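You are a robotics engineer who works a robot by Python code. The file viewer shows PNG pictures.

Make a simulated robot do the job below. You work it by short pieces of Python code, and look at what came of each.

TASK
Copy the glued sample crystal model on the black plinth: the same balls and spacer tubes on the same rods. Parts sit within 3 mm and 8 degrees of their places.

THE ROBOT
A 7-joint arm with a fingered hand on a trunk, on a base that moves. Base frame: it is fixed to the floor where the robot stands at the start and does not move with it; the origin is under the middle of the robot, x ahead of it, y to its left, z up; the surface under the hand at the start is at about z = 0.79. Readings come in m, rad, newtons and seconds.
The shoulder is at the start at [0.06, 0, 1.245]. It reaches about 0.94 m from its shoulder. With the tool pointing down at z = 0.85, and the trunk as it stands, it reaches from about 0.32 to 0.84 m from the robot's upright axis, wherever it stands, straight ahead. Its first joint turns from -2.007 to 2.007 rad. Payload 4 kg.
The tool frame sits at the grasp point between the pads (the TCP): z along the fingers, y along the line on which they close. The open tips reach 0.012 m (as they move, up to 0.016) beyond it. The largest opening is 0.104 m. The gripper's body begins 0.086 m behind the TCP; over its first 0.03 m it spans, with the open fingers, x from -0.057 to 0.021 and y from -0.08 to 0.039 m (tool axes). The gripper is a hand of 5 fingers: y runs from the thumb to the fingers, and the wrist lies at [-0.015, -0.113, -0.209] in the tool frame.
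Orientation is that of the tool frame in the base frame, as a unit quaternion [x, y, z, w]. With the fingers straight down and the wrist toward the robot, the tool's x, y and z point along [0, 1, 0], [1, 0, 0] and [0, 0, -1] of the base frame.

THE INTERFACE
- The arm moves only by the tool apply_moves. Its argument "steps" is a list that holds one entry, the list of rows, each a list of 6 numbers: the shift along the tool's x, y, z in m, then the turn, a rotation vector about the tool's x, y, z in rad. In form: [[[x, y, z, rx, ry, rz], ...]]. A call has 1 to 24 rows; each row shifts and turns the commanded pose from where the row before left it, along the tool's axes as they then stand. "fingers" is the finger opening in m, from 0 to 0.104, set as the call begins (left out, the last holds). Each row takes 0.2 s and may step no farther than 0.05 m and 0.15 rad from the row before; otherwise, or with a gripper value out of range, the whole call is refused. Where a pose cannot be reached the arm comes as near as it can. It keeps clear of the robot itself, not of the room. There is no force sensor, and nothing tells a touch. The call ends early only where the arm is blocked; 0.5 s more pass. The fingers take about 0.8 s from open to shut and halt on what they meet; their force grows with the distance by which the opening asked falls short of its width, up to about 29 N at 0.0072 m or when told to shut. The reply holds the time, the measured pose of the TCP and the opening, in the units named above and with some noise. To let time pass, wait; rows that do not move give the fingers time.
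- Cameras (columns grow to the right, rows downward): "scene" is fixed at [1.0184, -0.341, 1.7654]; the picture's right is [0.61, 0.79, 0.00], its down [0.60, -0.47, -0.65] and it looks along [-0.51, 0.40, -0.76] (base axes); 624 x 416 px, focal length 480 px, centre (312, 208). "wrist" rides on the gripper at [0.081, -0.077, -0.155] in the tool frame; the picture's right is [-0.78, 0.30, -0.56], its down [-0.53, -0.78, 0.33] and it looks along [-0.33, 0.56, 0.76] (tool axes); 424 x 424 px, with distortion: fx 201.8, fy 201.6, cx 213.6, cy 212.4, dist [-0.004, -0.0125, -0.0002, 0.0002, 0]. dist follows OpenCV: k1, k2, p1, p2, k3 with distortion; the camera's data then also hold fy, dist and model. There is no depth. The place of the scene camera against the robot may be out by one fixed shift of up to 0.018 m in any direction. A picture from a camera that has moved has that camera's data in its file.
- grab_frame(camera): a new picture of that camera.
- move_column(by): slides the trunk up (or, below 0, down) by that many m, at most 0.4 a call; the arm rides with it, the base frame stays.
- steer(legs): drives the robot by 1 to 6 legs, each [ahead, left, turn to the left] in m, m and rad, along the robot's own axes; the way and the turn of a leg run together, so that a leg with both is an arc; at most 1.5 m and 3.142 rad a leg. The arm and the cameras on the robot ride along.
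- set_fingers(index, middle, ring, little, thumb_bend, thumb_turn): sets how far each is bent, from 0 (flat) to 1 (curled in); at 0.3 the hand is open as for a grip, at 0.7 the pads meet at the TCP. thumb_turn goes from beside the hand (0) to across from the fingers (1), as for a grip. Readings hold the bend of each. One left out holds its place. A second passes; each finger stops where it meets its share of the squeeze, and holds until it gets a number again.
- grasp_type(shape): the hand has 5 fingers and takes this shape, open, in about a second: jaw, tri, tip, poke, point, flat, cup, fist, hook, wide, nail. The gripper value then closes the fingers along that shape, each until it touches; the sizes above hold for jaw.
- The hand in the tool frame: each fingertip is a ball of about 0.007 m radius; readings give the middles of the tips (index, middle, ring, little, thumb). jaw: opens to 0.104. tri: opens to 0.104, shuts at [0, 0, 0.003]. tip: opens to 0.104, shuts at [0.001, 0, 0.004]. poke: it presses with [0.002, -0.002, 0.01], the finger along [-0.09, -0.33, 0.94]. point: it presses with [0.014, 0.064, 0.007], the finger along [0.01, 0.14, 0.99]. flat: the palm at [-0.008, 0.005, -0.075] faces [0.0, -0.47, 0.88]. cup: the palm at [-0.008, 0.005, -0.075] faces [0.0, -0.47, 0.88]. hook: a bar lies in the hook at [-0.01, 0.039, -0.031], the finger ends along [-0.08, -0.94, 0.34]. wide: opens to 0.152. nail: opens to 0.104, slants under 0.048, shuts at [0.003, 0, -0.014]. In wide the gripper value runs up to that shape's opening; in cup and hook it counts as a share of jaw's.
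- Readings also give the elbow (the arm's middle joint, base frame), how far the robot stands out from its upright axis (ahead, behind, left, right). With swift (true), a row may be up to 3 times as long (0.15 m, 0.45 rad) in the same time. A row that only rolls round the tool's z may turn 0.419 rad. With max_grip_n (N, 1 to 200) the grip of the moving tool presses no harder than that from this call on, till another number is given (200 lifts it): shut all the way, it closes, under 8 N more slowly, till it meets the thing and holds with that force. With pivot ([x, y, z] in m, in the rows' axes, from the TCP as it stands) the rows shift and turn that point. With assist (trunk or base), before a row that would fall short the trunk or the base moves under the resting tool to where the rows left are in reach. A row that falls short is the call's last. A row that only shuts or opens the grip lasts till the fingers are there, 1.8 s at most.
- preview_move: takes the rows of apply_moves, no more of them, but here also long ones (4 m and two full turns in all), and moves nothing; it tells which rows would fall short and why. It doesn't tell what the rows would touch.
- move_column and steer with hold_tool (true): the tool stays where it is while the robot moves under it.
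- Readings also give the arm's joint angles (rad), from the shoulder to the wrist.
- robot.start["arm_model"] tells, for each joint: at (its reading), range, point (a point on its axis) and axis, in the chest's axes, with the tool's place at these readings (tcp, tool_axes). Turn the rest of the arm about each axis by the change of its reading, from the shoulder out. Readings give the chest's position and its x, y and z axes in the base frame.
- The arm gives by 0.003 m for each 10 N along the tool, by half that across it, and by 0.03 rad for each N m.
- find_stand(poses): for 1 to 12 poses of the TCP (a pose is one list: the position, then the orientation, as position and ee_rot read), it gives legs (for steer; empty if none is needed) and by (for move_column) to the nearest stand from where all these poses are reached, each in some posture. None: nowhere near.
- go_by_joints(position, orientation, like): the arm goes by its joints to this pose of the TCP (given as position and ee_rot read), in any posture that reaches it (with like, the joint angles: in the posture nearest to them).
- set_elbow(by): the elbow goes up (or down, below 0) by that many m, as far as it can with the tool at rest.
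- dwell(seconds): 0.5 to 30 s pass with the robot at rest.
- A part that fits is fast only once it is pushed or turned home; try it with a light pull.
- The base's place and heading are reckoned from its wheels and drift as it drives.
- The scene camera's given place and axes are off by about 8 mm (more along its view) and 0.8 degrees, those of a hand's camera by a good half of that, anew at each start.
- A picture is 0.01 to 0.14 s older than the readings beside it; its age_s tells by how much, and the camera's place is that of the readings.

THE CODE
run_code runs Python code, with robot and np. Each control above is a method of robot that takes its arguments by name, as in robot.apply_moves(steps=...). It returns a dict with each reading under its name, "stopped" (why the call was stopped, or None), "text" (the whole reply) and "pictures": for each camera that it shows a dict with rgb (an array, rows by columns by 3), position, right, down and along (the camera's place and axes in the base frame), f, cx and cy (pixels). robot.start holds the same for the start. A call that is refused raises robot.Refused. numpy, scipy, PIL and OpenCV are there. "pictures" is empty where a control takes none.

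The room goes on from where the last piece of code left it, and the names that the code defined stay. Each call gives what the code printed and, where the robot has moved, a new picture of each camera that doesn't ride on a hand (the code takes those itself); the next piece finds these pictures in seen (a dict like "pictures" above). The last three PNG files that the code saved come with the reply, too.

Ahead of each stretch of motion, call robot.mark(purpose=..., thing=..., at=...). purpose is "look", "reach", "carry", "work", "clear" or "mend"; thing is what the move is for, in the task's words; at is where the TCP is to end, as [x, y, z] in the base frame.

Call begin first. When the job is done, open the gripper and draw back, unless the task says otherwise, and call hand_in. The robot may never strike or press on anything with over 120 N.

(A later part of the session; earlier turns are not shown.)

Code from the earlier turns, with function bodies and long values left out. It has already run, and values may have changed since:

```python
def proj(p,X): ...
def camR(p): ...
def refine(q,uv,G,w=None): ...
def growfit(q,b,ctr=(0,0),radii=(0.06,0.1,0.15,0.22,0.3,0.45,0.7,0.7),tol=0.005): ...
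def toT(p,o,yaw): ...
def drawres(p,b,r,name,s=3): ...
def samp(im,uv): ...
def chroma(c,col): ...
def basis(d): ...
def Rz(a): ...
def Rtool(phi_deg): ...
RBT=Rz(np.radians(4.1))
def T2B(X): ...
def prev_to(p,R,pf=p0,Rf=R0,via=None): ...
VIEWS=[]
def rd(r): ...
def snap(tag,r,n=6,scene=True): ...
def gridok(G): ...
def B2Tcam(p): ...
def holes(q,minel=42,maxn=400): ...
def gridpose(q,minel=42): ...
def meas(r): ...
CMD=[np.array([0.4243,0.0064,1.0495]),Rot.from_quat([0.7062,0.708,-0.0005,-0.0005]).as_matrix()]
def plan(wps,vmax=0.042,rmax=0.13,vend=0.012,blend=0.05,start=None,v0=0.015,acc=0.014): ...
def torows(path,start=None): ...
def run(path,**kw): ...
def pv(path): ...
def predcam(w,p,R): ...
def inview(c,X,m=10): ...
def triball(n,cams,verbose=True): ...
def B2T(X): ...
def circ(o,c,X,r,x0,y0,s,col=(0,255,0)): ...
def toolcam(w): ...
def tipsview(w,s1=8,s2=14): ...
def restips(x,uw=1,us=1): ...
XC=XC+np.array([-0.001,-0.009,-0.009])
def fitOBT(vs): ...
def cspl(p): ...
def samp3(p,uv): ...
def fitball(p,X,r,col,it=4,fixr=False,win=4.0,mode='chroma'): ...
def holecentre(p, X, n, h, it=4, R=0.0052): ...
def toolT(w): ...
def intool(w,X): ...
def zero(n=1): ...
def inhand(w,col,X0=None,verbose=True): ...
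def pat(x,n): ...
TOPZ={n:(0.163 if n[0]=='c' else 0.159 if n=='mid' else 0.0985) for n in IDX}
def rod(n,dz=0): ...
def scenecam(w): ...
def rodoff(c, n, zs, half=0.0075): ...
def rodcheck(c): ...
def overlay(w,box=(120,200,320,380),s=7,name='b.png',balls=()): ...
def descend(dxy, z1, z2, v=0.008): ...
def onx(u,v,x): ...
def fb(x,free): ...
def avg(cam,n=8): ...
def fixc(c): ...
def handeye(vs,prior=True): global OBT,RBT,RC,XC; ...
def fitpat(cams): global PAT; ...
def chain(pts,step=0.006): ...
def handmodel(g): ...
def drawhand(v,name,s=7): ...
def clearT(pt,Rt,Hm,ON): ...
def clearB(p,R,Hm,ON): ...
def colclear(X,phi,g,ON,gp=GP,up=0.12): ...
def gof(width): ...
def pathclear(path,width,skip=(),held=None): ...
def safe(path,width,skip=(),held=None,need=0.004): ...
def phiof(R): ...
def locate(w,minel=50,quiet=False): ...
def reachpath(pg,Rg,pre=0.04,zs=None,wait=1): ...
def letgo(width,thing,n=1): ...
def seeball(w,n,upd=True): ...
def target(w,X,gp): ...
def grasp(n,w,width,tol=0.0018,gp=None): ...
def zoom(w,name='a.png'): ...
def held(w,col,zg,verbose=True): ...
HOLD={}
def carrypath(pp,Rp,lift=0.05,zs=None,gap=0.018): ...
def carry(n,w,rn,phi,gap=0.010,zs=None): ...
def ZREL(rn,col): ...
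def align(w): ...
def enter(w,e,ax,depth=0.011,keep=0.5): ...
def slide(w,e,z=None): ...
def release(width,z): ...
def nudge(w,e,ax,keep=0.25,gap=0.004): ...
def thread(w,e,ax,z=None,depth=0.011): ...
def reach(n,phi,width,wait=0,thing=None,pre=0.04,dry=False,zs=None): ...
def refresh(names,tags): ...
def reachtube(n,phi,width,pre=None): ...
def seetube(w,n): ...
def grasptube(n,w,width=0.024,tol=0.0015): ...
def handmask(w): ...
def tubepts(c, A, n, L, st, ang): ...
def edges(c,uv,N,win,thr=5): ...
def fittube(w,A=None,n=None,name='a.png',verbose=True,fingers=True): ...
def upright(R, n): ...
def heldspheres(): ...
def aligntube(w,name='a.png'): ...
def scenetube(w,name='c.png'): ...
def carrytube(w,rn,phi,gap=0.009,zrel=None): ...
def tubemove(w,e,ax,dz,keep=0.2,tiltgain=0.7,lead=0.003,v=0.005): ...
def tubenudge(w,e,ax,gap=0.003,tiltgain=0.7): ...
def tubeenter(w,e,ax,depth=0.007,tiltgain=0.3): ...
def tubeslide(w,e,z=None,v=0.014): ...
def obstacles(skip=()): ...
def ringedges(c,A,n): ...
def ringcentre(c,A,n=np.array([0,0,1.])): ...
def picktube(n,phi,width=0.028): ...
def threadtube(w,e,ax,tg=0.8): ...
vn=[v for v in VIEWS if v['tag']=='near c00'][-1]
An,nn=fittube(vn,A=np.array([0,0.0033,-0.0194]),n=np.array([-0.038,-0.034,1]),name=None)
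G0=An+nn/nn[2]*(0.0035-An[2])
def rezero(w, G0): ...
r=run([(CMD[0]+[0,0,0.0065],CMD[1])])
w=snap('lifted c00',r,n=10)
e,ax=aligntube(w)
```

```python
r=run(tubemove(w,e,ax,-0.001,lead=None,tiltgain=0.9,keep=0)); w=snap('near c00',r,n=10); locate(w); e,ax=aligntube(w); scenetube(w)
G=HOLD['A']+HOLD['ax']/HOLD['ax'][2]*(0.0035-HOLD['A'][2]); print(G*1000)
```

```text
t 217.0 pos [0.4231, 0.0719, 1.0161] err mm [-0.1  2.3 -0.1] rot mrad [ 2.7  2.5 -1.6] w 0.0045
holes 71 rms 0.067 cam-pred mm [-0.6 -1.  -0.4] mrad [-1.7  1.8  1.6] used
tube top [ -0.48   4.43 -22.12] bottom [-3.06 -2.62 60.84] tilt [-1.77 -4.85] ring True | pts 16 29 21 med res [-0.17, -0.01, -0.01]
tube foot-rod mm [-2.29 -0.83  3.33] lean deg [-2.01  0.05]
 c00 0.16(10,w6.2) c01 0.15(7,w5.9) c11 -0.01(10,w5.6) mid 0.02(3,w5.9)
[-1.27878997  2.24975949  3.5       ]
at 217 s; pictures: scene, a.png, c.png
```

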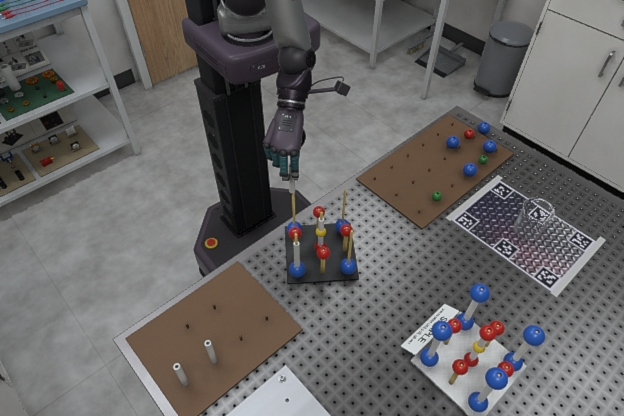

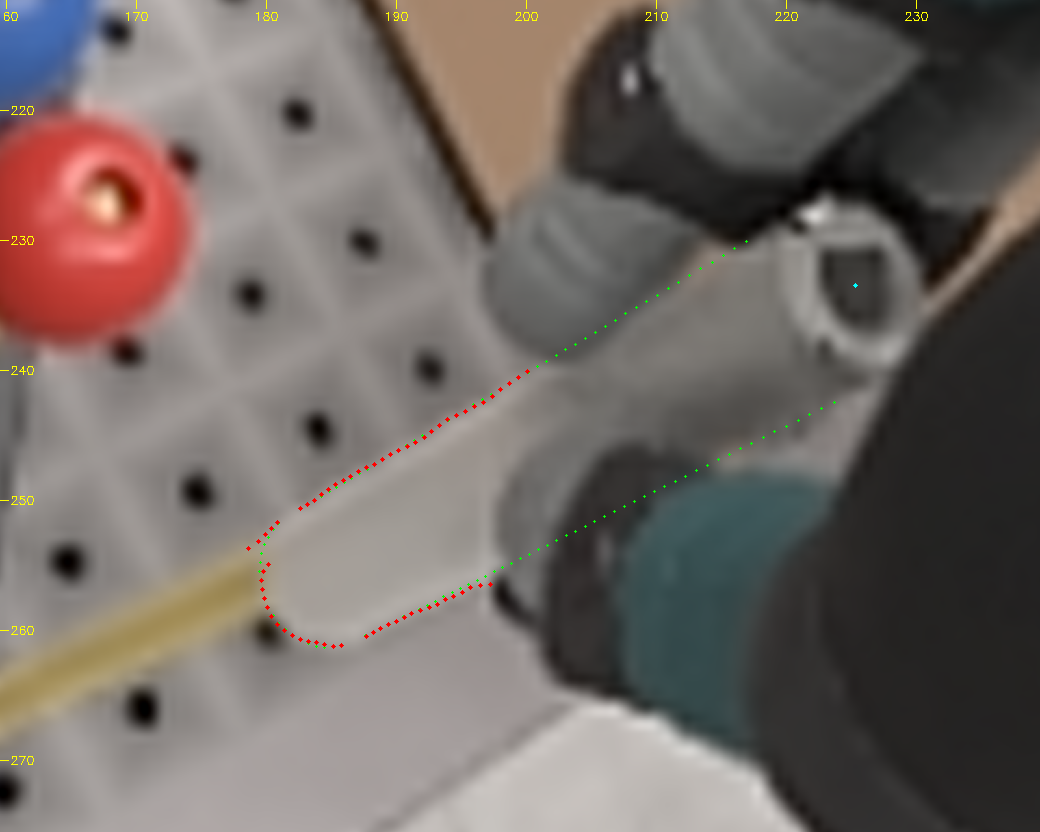

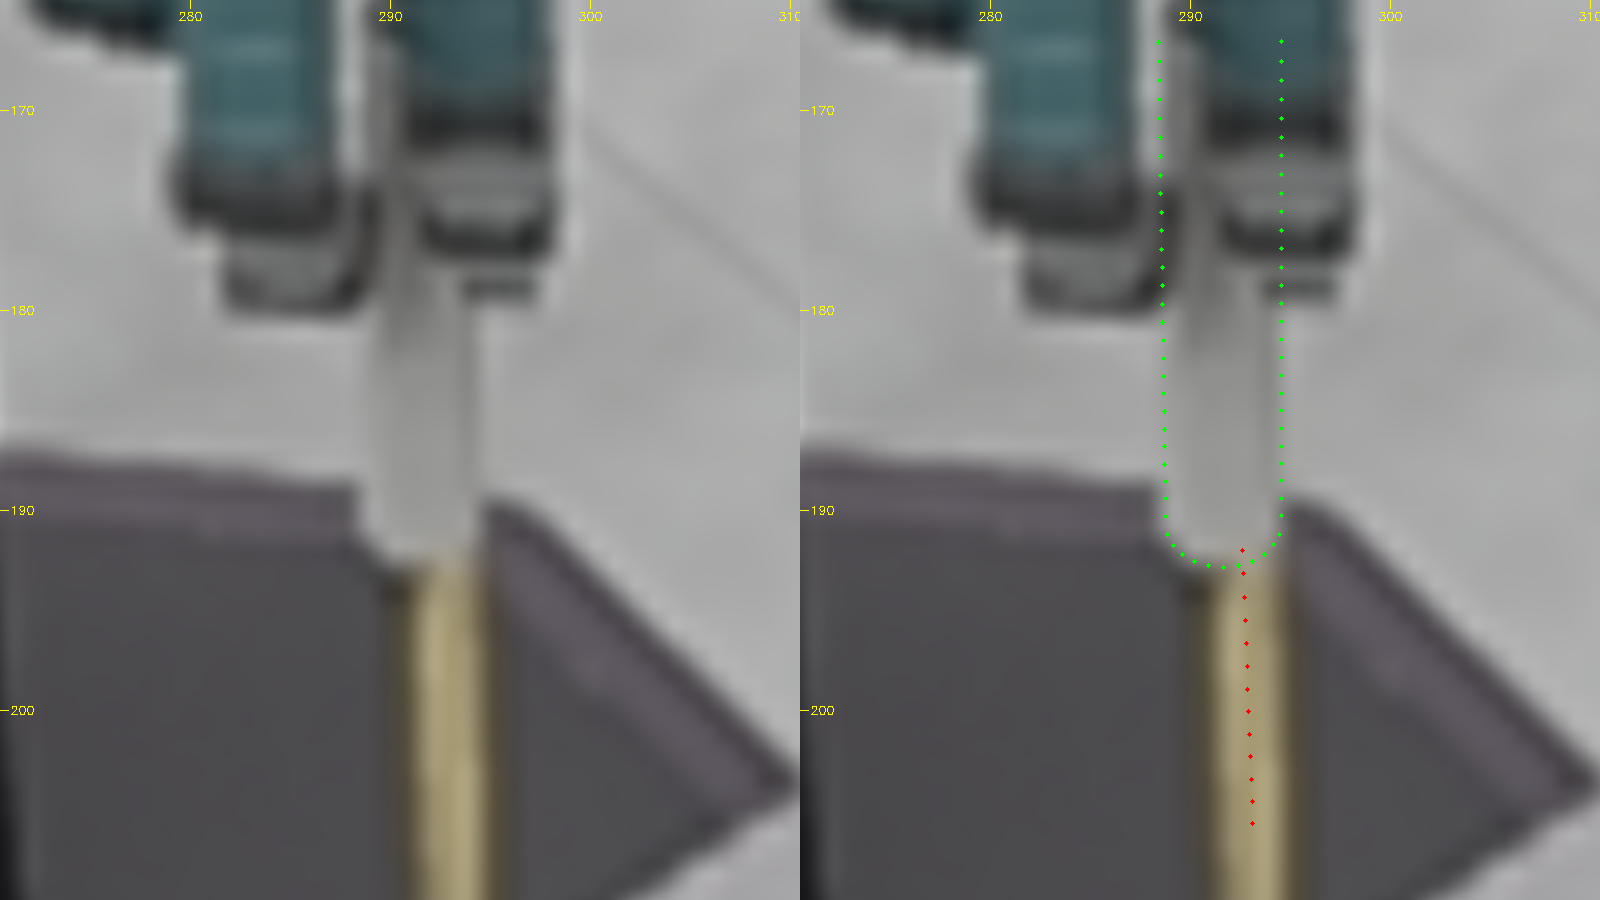

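```python
r=run(tubemove(w,e,ax,0.001,lead=None,tiltgain=0,keep=0)); w=snap('near c00',r); locate(w); e,ax=aligntube(w); scenetube(w)
```

```text
t 217.6 pos [0.4238, 0.0698, 1.0156] err mm [-1.6 -0.8  0.4] rot mrad [ 2.7  2.5 -1.6] w 0.0042
holes 72 rms 0.073 cam-pred mm [ 1.4  1.3 -0.5] mrad [-1.7  1.1  1.7] used
tube top [ -0.52   4.42 -22.06] bottom [-2.55 -2.95 60.89] tilt [-1.4  -5.07] ring True | pts 16 29 21 med res [-0.13, 0.04, -0.02]
tube foot-rod mm [ 0.62 -0.19  2.75] lean deg [-1.79  0.45]
 c00 0.02(10,w6.1) c01 0.10(6,w5.9) c11 -0.03(10,w5.6) mid 0.05(3,w5.7)
at 218 s; pictures: scene, a.png, c.png
```

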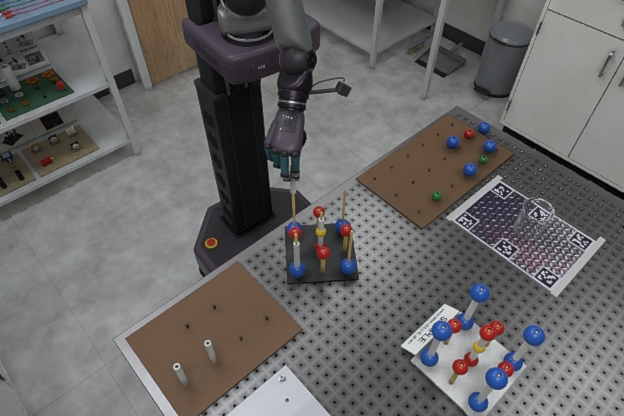

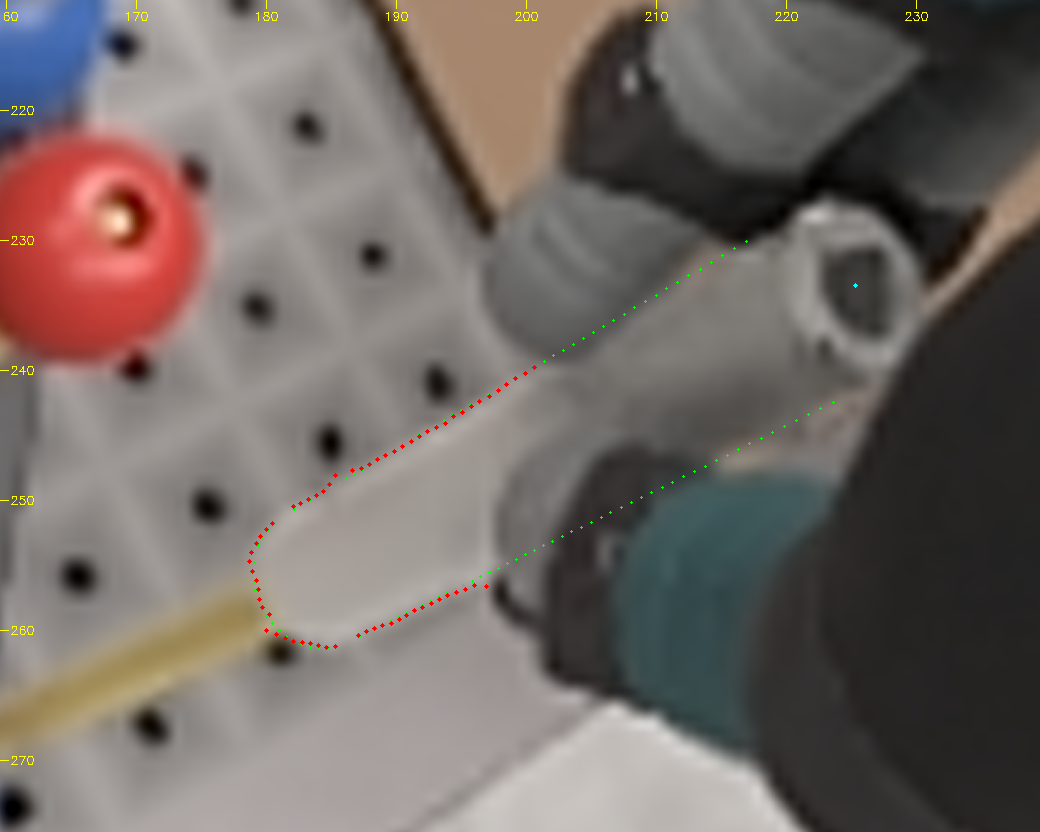

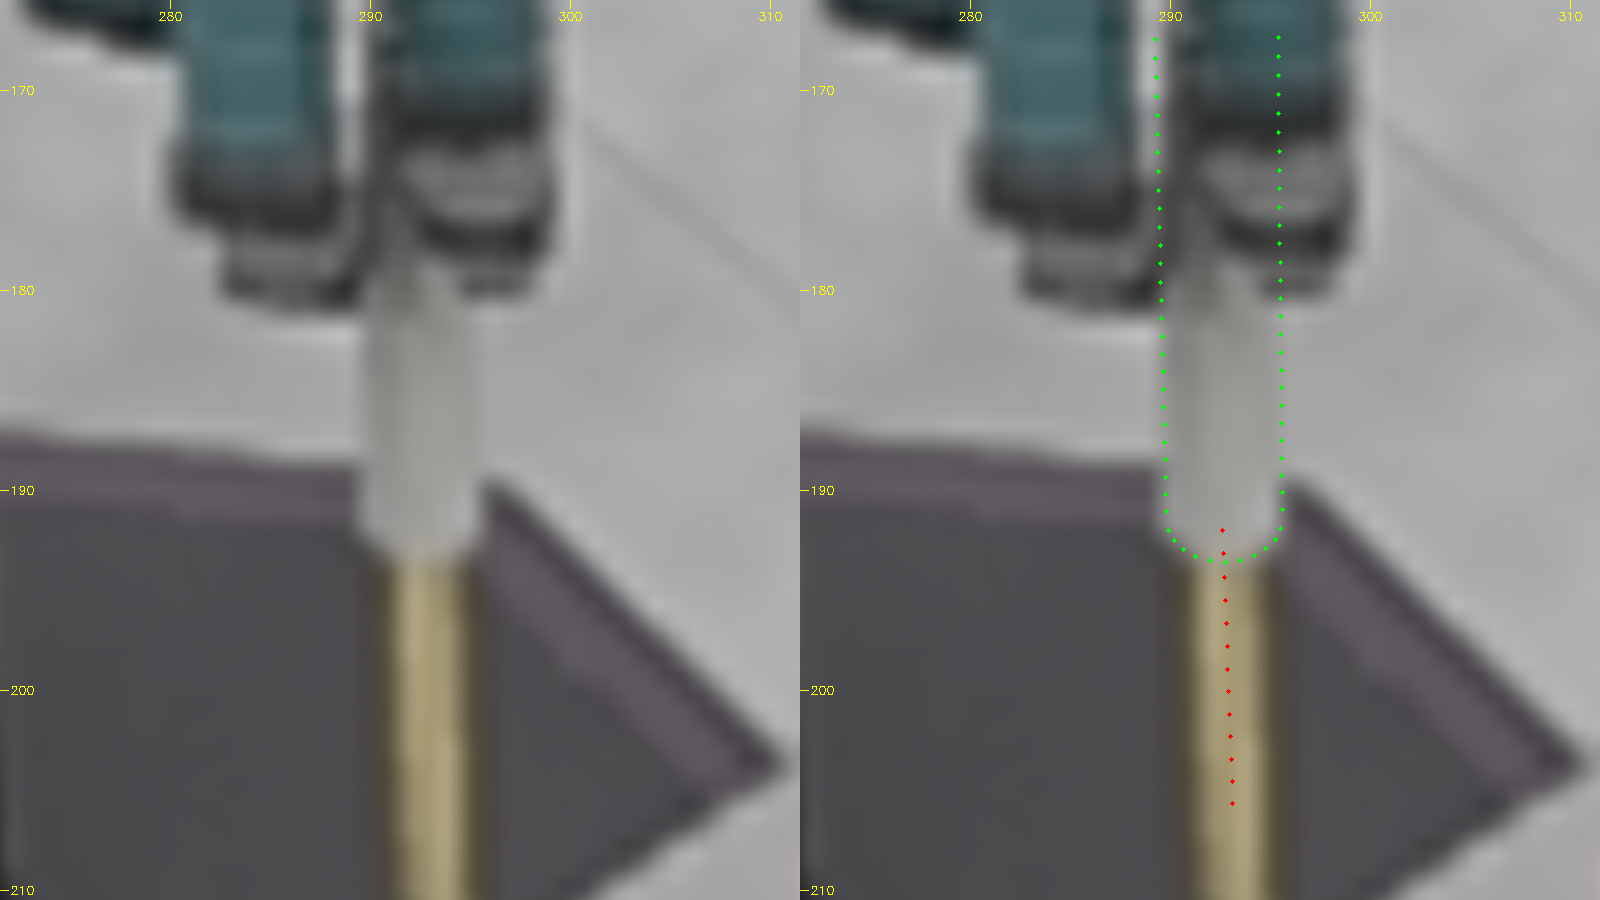

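```python
print(RBT.round(3))
sc=avg('scene',24); I=sc['rgb']
np.set_printoptions(linewidth=220,suppress=True)
for v in range(186,204):
    print(v,(I[v,286:300].mean(1)).round(0).astype(int),(I[v,286:300,0]-I[v,286:300,2]).round(0).astype(int))
s2=scenecam(w); print(proj(s2,rod('c00')),proj(s2,rod('c00',-0.03)))
pt,Rt=toolT(w); B=pt+Rt@(HOLD['A']+HOLD['ax']*HOLD['L']); print(proj(s2,B), s2['right'], s2['position'])
```

```text
[[ 0.998 -0.069  0.001]
 [ 0.069  0.998  0.001]
 [-0.001 -0.001  1.   ]]
186 [137 138 139 138 114 107 119 124 125 124 137 139 139 139] [1 0 0 1 2 4 4 4 4 3 2 0 0 0]
187 [141 142 142 141 117 109 121 125 126 125 136 138 139 139] [0 0 1 2 3 3 4 4 3 3 2 0 0 0]
188 [137 138 139 136 120 111 122 125 127 126 137 140 140 141] [0 0 0 2 3 4 4 4 4 3 2 1 0 0]
189 [ 68  69  69  74 106 113 122 127 129 129 129 140 144 142] [-1  0  0  1  3  4  4  4  4  3  2  1  0  0]
190 [ 58  57  54  61 109 116 122 128 132 129  73  90 134 148] [-1 -1 -1  1  2  4  4  4  4  3  2  0  0  0]
191 [ 59  61  58  65 113 118 123 128 136 134  62  45  77 137] [-2 -1 -1  0  2  4  4  4  4  3  1  0  0  0]
192 [ 48  48  46  54  99 119 126 130 136 125  65  49  46  79] [-2 -2 -1  0  2  4  6  7  6  4  1 -1 -1 -1]
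193 [ 47  47  46  44  56  96 127 129 119  85  58  58  53  46] [-2 -2 -1  0  3 10 16 18 14  7  1 -1 -2 -2]
194 [ 47  47  46  45  41  58 116 109  89  51  54  60  60  53] [-2 -2 -1  0  6 18 31 35 26 12  2 -2 -2 -2]
195 [ 47  47  47  46  37  53 119 110  87  45  47  58  61  59] [-2 -2 -2  0  7 24 43 48 36 17  4 -1 -2 -2]
196 [ 46  46  47  46  39  55 120 112  88  45  42  50  58  60] [-2 -2 -1  0  8 27 48 54 41 20  4 -1 -2 -2]
197 [ 47  47  47  46  40  55 121 114 100  50  42  46  50  58] [-1 -1 -1  0  8 27 49 56 43 21  5 -1 -2 -2]
198 [ 46  46  46  46  40  56 121 114 102  50  42  46  46  50] [-2 -1 -1  0  7 26 48 56 45 23  6 -1 -2 -2]
199 [ 46  46  46  46  40  52 111 114 103  50  42  47  46  47] [-2 -2 -2  0  7 25 47 56 45 23  6 -1 -2 -1]
200 [ 46  46  46  46  41  52 110 114 104  50  42  47  47  46] [-2 -2 -2  0  7 25 46 56 46 24  6 -1 -2 -1]
201 [ 46  46  46  46  41  51 109 114 105  51  43  47  47  46] [-2 -2 -2  0  7 24 46 56 47 24  7  0 -1 -1]
202 [ 46  46  46  45  41  51 109 114 107  51  42  47  47  47] [-2 -2 -2 -1  6 24 46 57 48 26  7  0 -2 -1]
203 [ 46  46  46  46  41  52 107 114 118  56  42  47  47  47] [-1 -2 -2 -1  6 23 45 57 49 27  8  0 -1 -1]
[[292.63845805 192.02170838]] [[292.96034386 200.6554816 ]]
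[[292.72139272 191.40581537]] [0.66879801 0.74342795 0.00490924] [ 0.58792563 -0.32958542  0.97728974]
at 218 s; pictures: none, as the robot has not moved
```

```python
e1=np.array([0.00055,-0.00058,0.0023])
A0=HOLD['A'].copy(); n0=HOLD['ax'].copy()
r=run(tubemove(w,e1,ax,e1[2]+0.0045,keep=0,lead=0.0005,tiltgain=0,v=0.0035)); w=snap('in c00',r); locate(w); e,ax=aligntube(w); scenetube(w)
print((HOLD['A']-A0)*1000,np.degrees(HOLD['ax']-n0))
```

```text
t 218.6 pos [0.4265, 0.0717, 1.0106] err mm [1.7 0.6 2.2] rot mrad [ 2.7  2.5 -1.6] w 0.0042
holes 71 rms 0.077 cam-pred mm [-0.9  0.8 -1.9] mrad [-1.1  1.4  1.7] used
tube top [  0.16   4.08 -22.14] bottom [-3.92 -2.46 60.8 ] tilt [-2.81 -4.5 ] ring True | pts 15 30 21 med res [-0.15, -0.0, -0.01]
tube foot-rod mm [ 0.27  0.01 -3.62] lean deg [-2.62 -0.81]
 c00 0.01(9,w6.1) c01 0.01(7,w5.9) c11 -0.14(10,w5.6) mid -0.09(3,w5.8)
[ 0.67899106 -0.33907577 -0.07777856] [-1.40986423  0.5717504  -0.00392844]
at 219 s; pictures: scene, a.png, c.png
```

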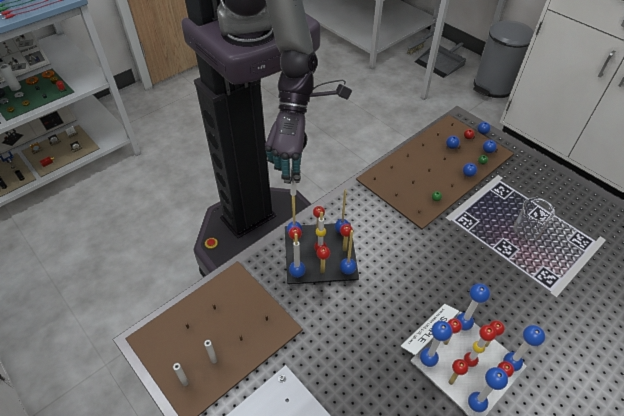

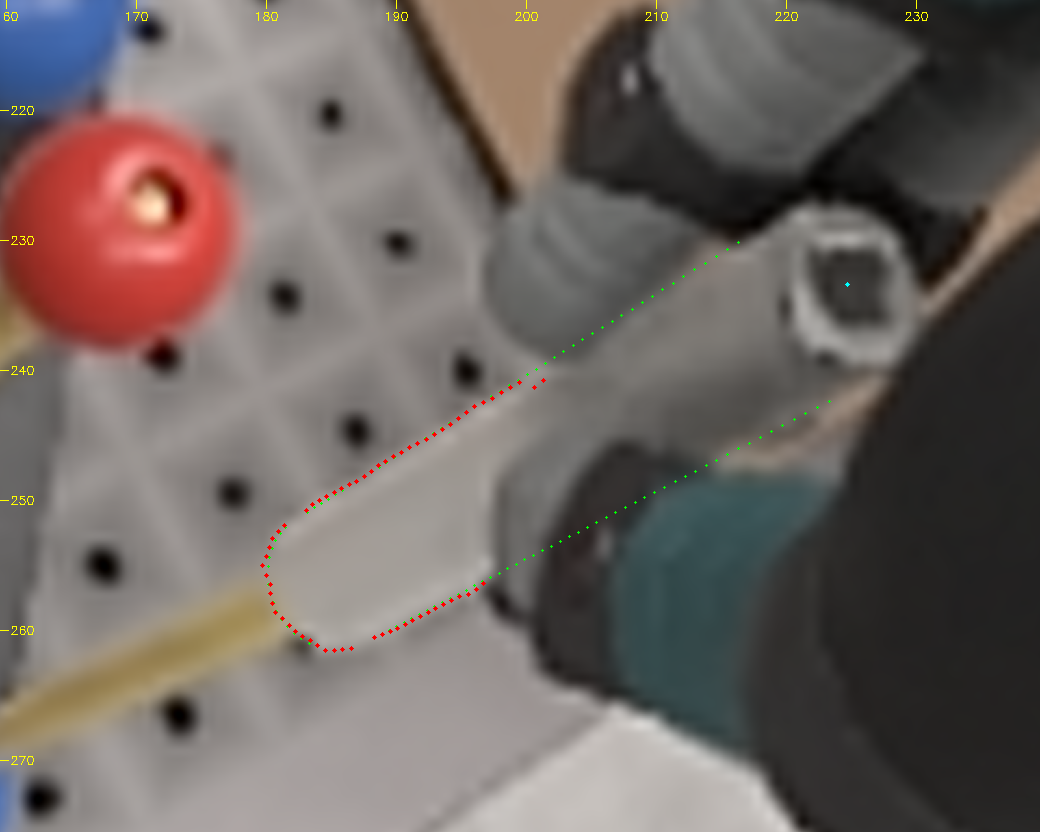

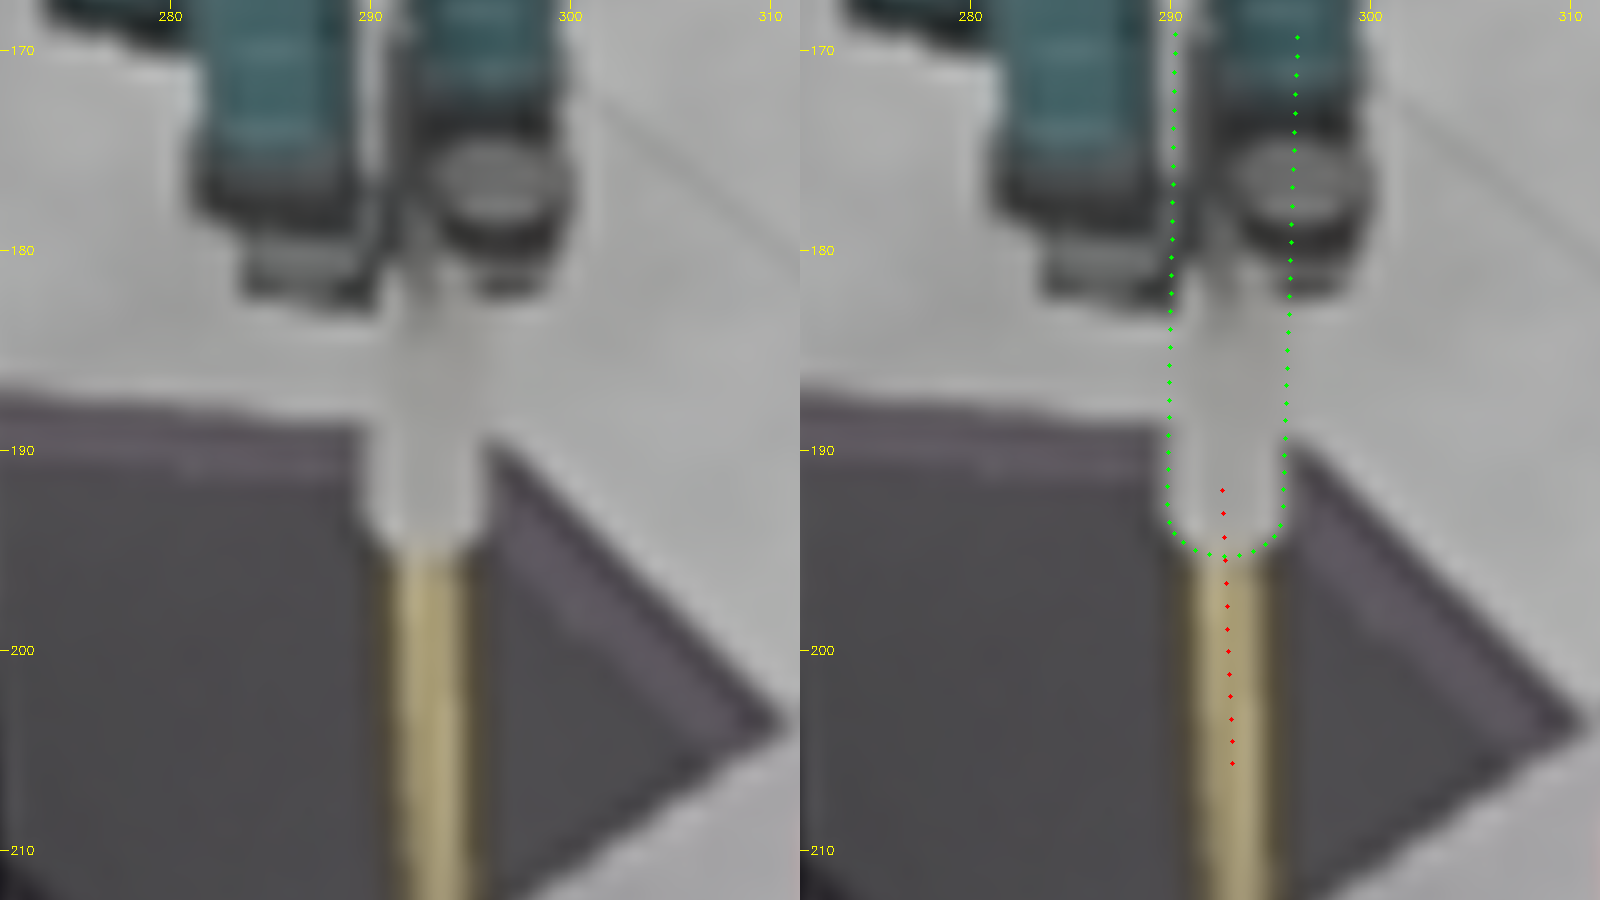

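```python
def tubeslide(w,e,z=None,v=0.014,gain=0.8):
    rn=HOLD['rn']; z=HOLD['zrel'] if z is None else z; dz=z-(TOPZ[rn]+e[2])
    pt,Rt=toolT(w); A,n=HOLD['A'],HOLD['ax']; G=pt+Rt@(A+n/n[2]*(0.0035-A[2])); d=RBT@np.r_[-gain*(G-rod(rn))[:2],0]; print('grip off axis',(-d*1000/gain).round(1))
    path=plan([(CMD[0]+d+[0,0,-0.02],CMD[1],0.01),(CMD[0]+d+[0,0,dz],CMD[1])],vmax=v,v0=0.006,vend=0.007,acc=0.005)
    c=pathclear(path,0.024,skip=[rn,HOLD['n']]); print('clear',c); assert c[0]>0.003
    robot.mark(purpose='carry',thing='spacer tube',at=[float(x) for x in path[-1][0]])
    r=run(path); w=snap('down '+rn,r); locate(w,quiet=True); HOLD['topfree']=False; e,ax=aligntube(w); print('foot z',(TOPZ[rn]+e[2]).round(4)); overlay(w); return w
w=tubeslide(w,e)
```

```text
grip off axis [ 2.8  1.  -0. ]
clear (np.float64(0.018105546651208913), 'e3red', 9)
t 221.1 pos [0.4222, 0.0726, 0.8981] err mm [-0.3  2.3 -0.4] rot mrad [0.8 1.9 0.3] w 0.0056
tube top [ -0.04   2.77 -22.04] bottom [-1.9  -1.4  61.13] tilt [-1.28 -2.87] ring False | pts 14 29 19 med res [-0.12, -0.06, -0.13]
tube foot-rod mm [  -0.6     0.93 -114.64] lean deg [-0.31 -1.28]
 c00 0.02(2,w5.7) c01 1.35(5,w6.0) c11 1.07(10,w5.9)
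foot z 0.0484
at 221 s; pictures: scene, a.png, b.png
```

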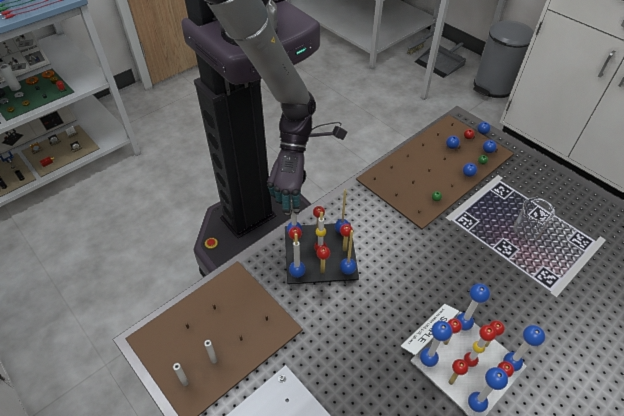

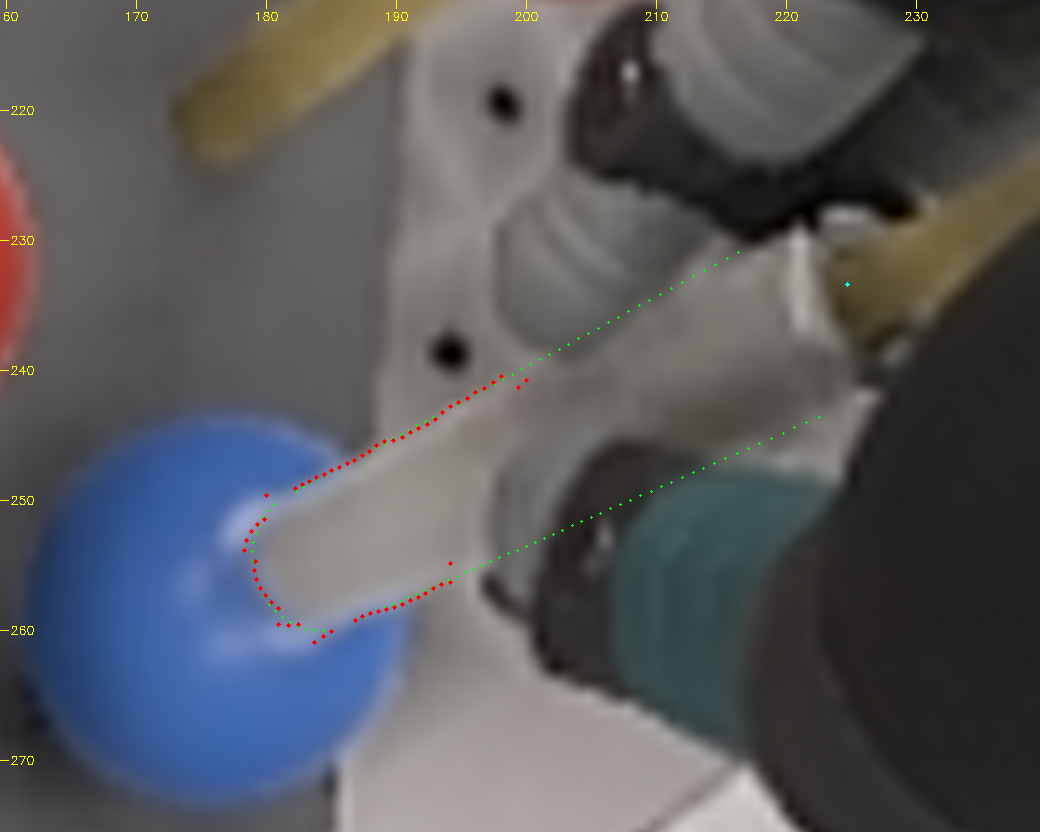

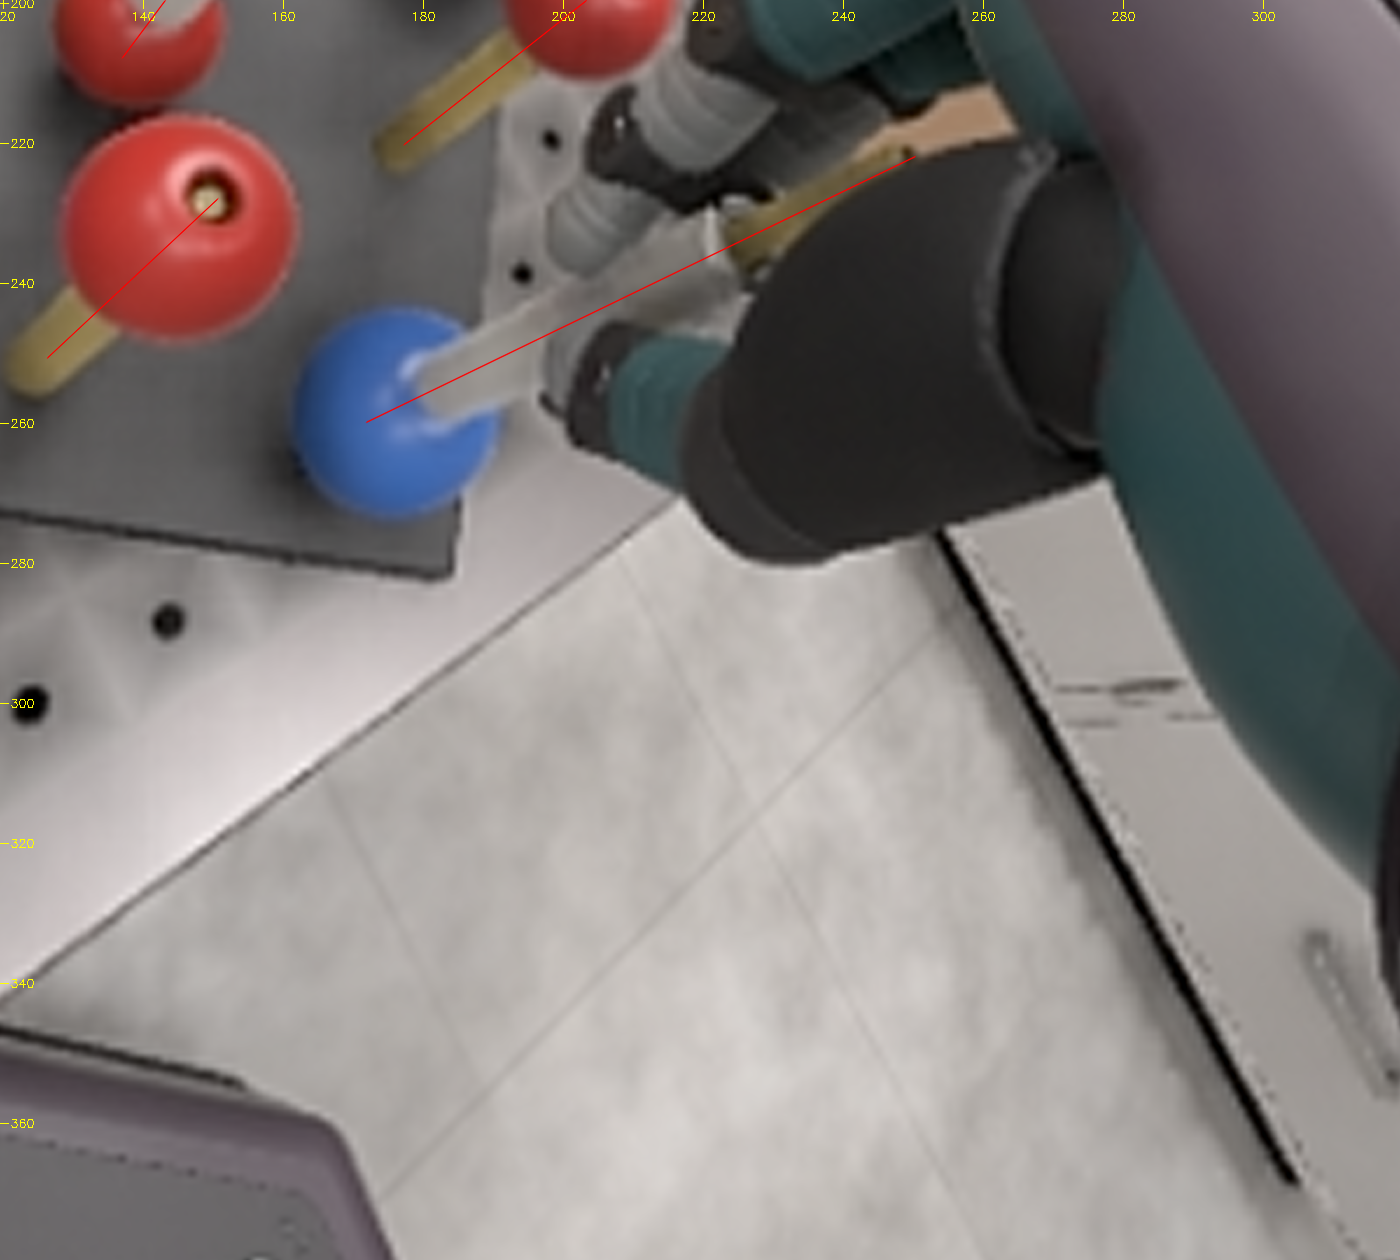

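```python
r=release(0.028,(0.0475,0.131))
w=picktube('T3',-45)
```

```text
t 222.7 pos [0.4221, 0.0728, 0.898] err mm [-0.4  2.5 -0.5] rot mrad [2.7 2.6 0.3] w 0.0291
own part (np.float64(0.007544204426050835), 'c00long', 0)
rows 15 clear 11.5 mm c00 row 0; every row is in reach
t 226.9 pos [0.5836, -0.2588, 0.9051] err mm [-2.1  2.6  0.8] rot mrad [ 2.6 -1.1 -1.4] w 0.0291
T3 top [ 153.9 -205.3   91.5] was [ 153.6 -206.7   91.5] bore r 3.44 0.0
rows 4 clear 23.4 mm T4 row 3; every row is in reach
t 228.2 pos [0.5867, -0.2599, 0.8645] err mm [-0.   1.2  2.5] rot mrad [ 2.6 -1.1 -4. ] w 0.0254
T3 top [ 154.5 -207.7   91.5] was [ 153.6 -206.7   91.5] bore r 3.42 0.0
off centre mm [-1.8  1.8  2.2]
t 228.9 pos [0.5863, -0.2623, 0.8632] err mm [-0.4  0.9  1.2] rot mrad [ 3.7  1.5 -4. ] w 0.0221
T3 top [ 154.1 -207.8   91.5] was [ 153.6 -206.7   91.5] bore r 3.87 0.0
off centre mm [-0.2  0.1  0.9]
t 230.1 pos [0.5865, -0.2623, 0.8633] err mm [-0.2  0.9  1.3] rot mrad [ 3.7  1.5 -4. ] w 0.0071
[[0.0096, 0.0099, 0.004], [-0.0094, 0.0078, 0.004], [0.0005, -0.0133, 0.0027]]
tube top [  0.05   0.79 -17.35] bottom [ 0.13  0.66 65.95] tilt [ 0.05 -0.09] ring True | pts 29 48 20 med res [-0.09, -0.08, -0.03]
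tube top [  1.05   0.9  -17.19] bottom [-0.01  0.37 66.1 ] tilt [-0.73 -0.36] ring True | pts 19 37 19 med res [-0.06, -0.03, 0.01]
at 230 s; pictures: scene, d.png, b.png
```

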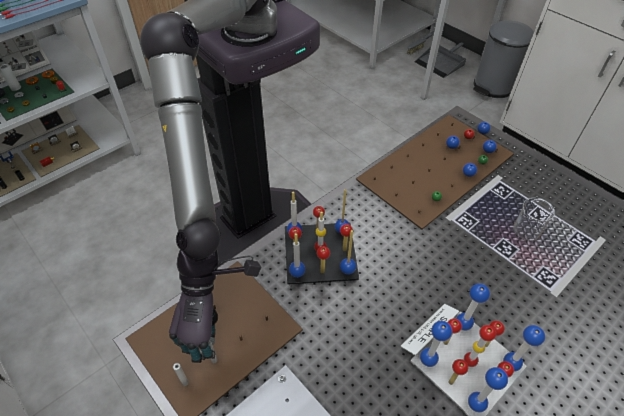

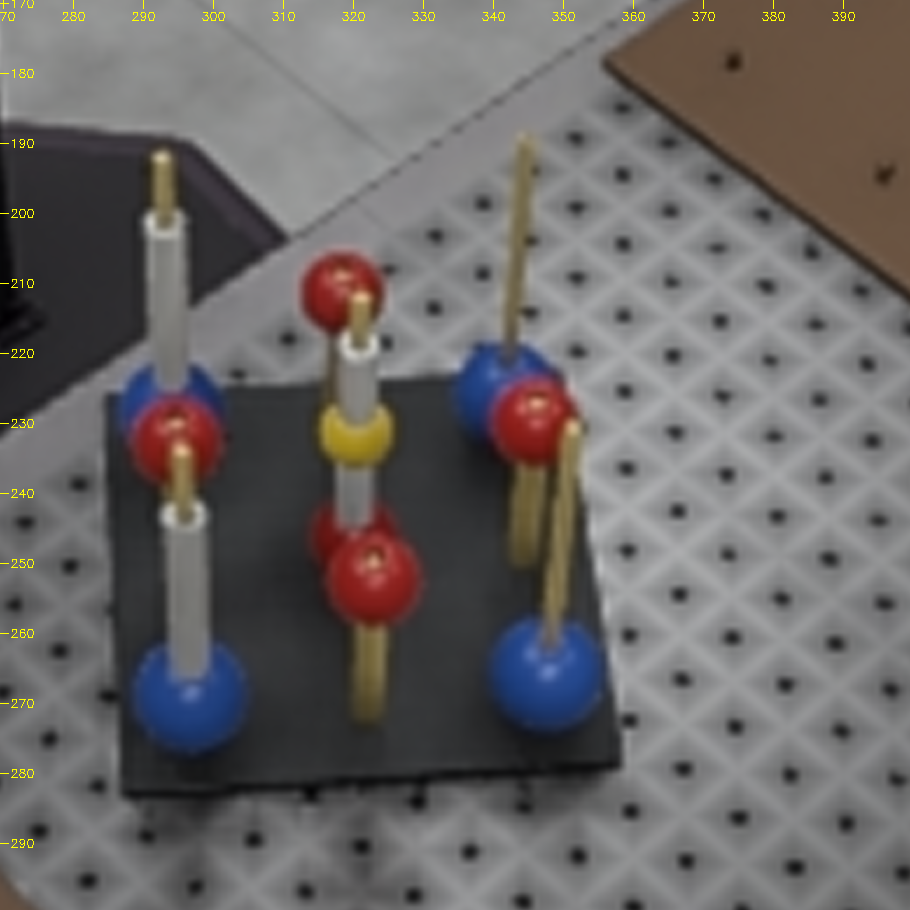

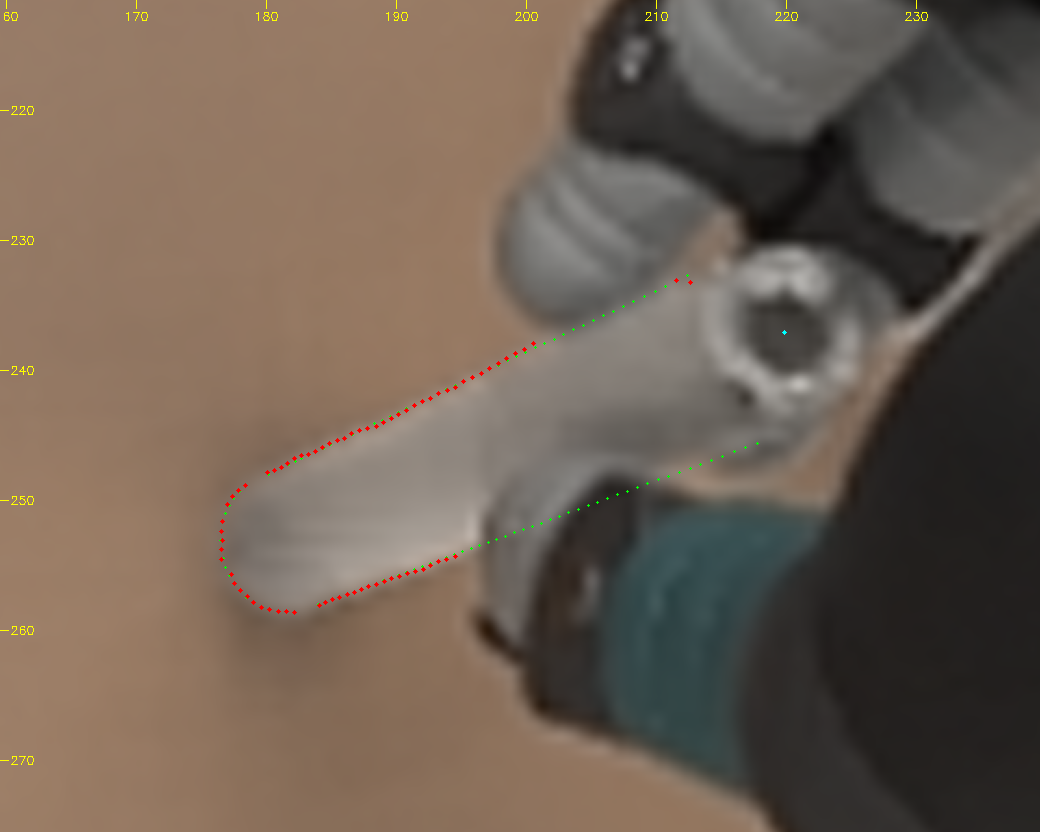

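```python
w,(e,ax)=carrytube(w,'c11',-55,zrel=0.0495,gap=0.007)
print(np.array(w['r']['fingertips'])[[0,1,4]].tolist())
```

```text
rows 15 clear 6.0 mm c11 row 14; every row is in reach
t 234.5 pos [0.5898, 0.1005, 1.0242] err mm [ 1.1 -1.7 -0.4] rot mrad [ 3.6 -1.8 -1.5] w 0.0056
holes 146 rms 0.066 cam-pred mm [ 0.5  1.2 -1.1] mrad [-1.5 -0.8  0.6] used
tube top [  2.09   2.27 -17.25] bottom [-2.26  0.04 65.91] tilt [-3.   -1.53] ring True | pts 16 32 21 med res [-0.22, -0.08, -0.0]
tube foot-rod mm [-0.25 -1.6   5.81] lean deg [-2.39 -0.06]
 c00 0.02(4,w5.8) c01 -0.01(10,w5.7) c11 -0.05(10,w6.2) mid 0.08(2,w5.8)
[[0.0092, 0.0087, 0.0045], [-0.0091, 0.0079, 0.0021], [0.0013, -0.011, 0.0027]]
at 235 s; pictures: scene, a.png, c.png
```

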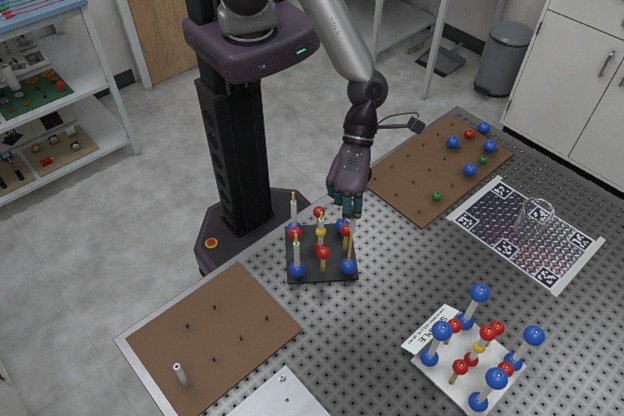

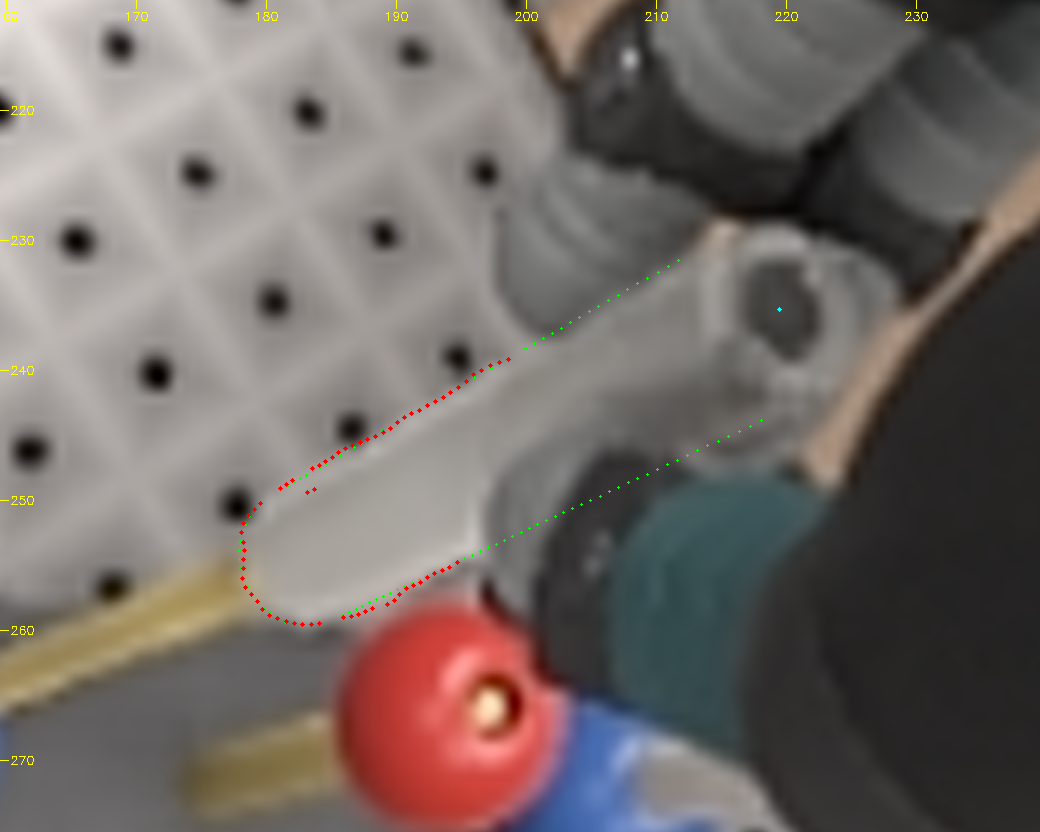

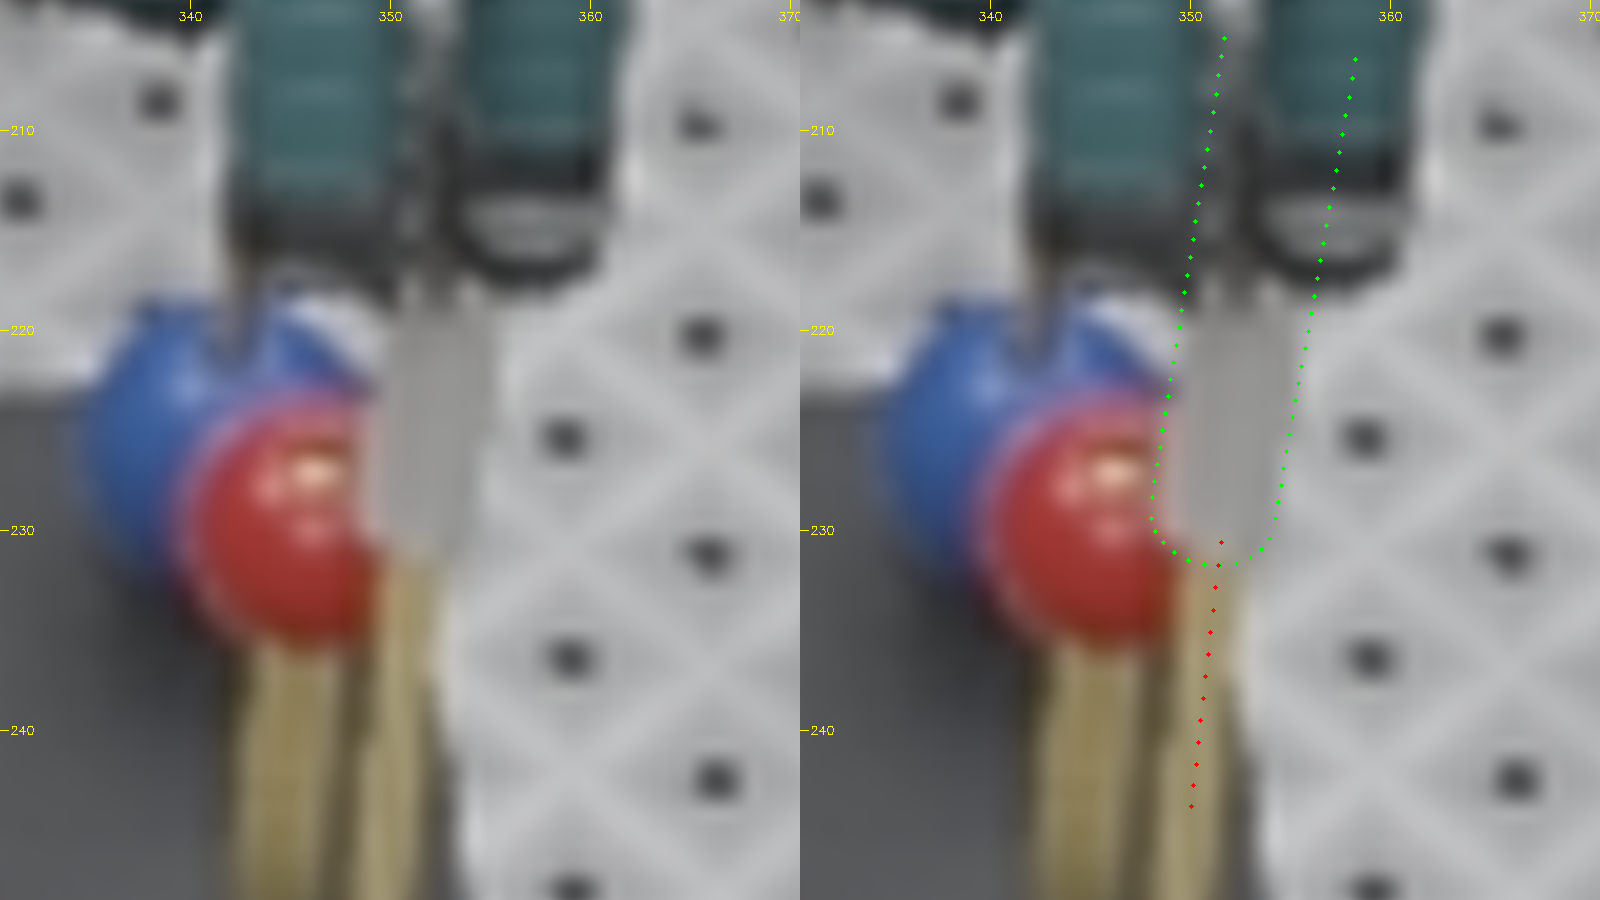

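```python
r=run(tubemove(w,e,ax,e[2]-0.0024,lead=None,tiltgain=0,keep=0.1)); w=snap('near c11',r); locate(w); e,ax=aligntube(w); scenetube(w)
```

```text
t 235.1 pos [0.5893, 0.1027, 1.0222] err mm [ 0.3 -0.9  1. ] rot mrad [ 3.6 -1.8 -1.5] w 0.0057
holes 142 rms 0.069 cam-pred mm [ 0.   1.3 -1.7] mrad [-2.  -0.7  1.1] used
tube top [  2.15   2.36 -17.28] bottom [-2.52  0.25 65.87] tilt [-3.21 -1.45] ring True | pts 17 32 21 med res [-0.33, -0.07, 0.01]
tube foot-rod mm [-1.17  0.36  3.29] lean deg [-2.54 -0.27]
 c00 0.05(4,w5.7) c01 -0.03(10,w5.8) c11 0.05(10,w6.3) mid 1.06(3,w7.4)
at 235 s; pictures: scene, a.png, c.png
```

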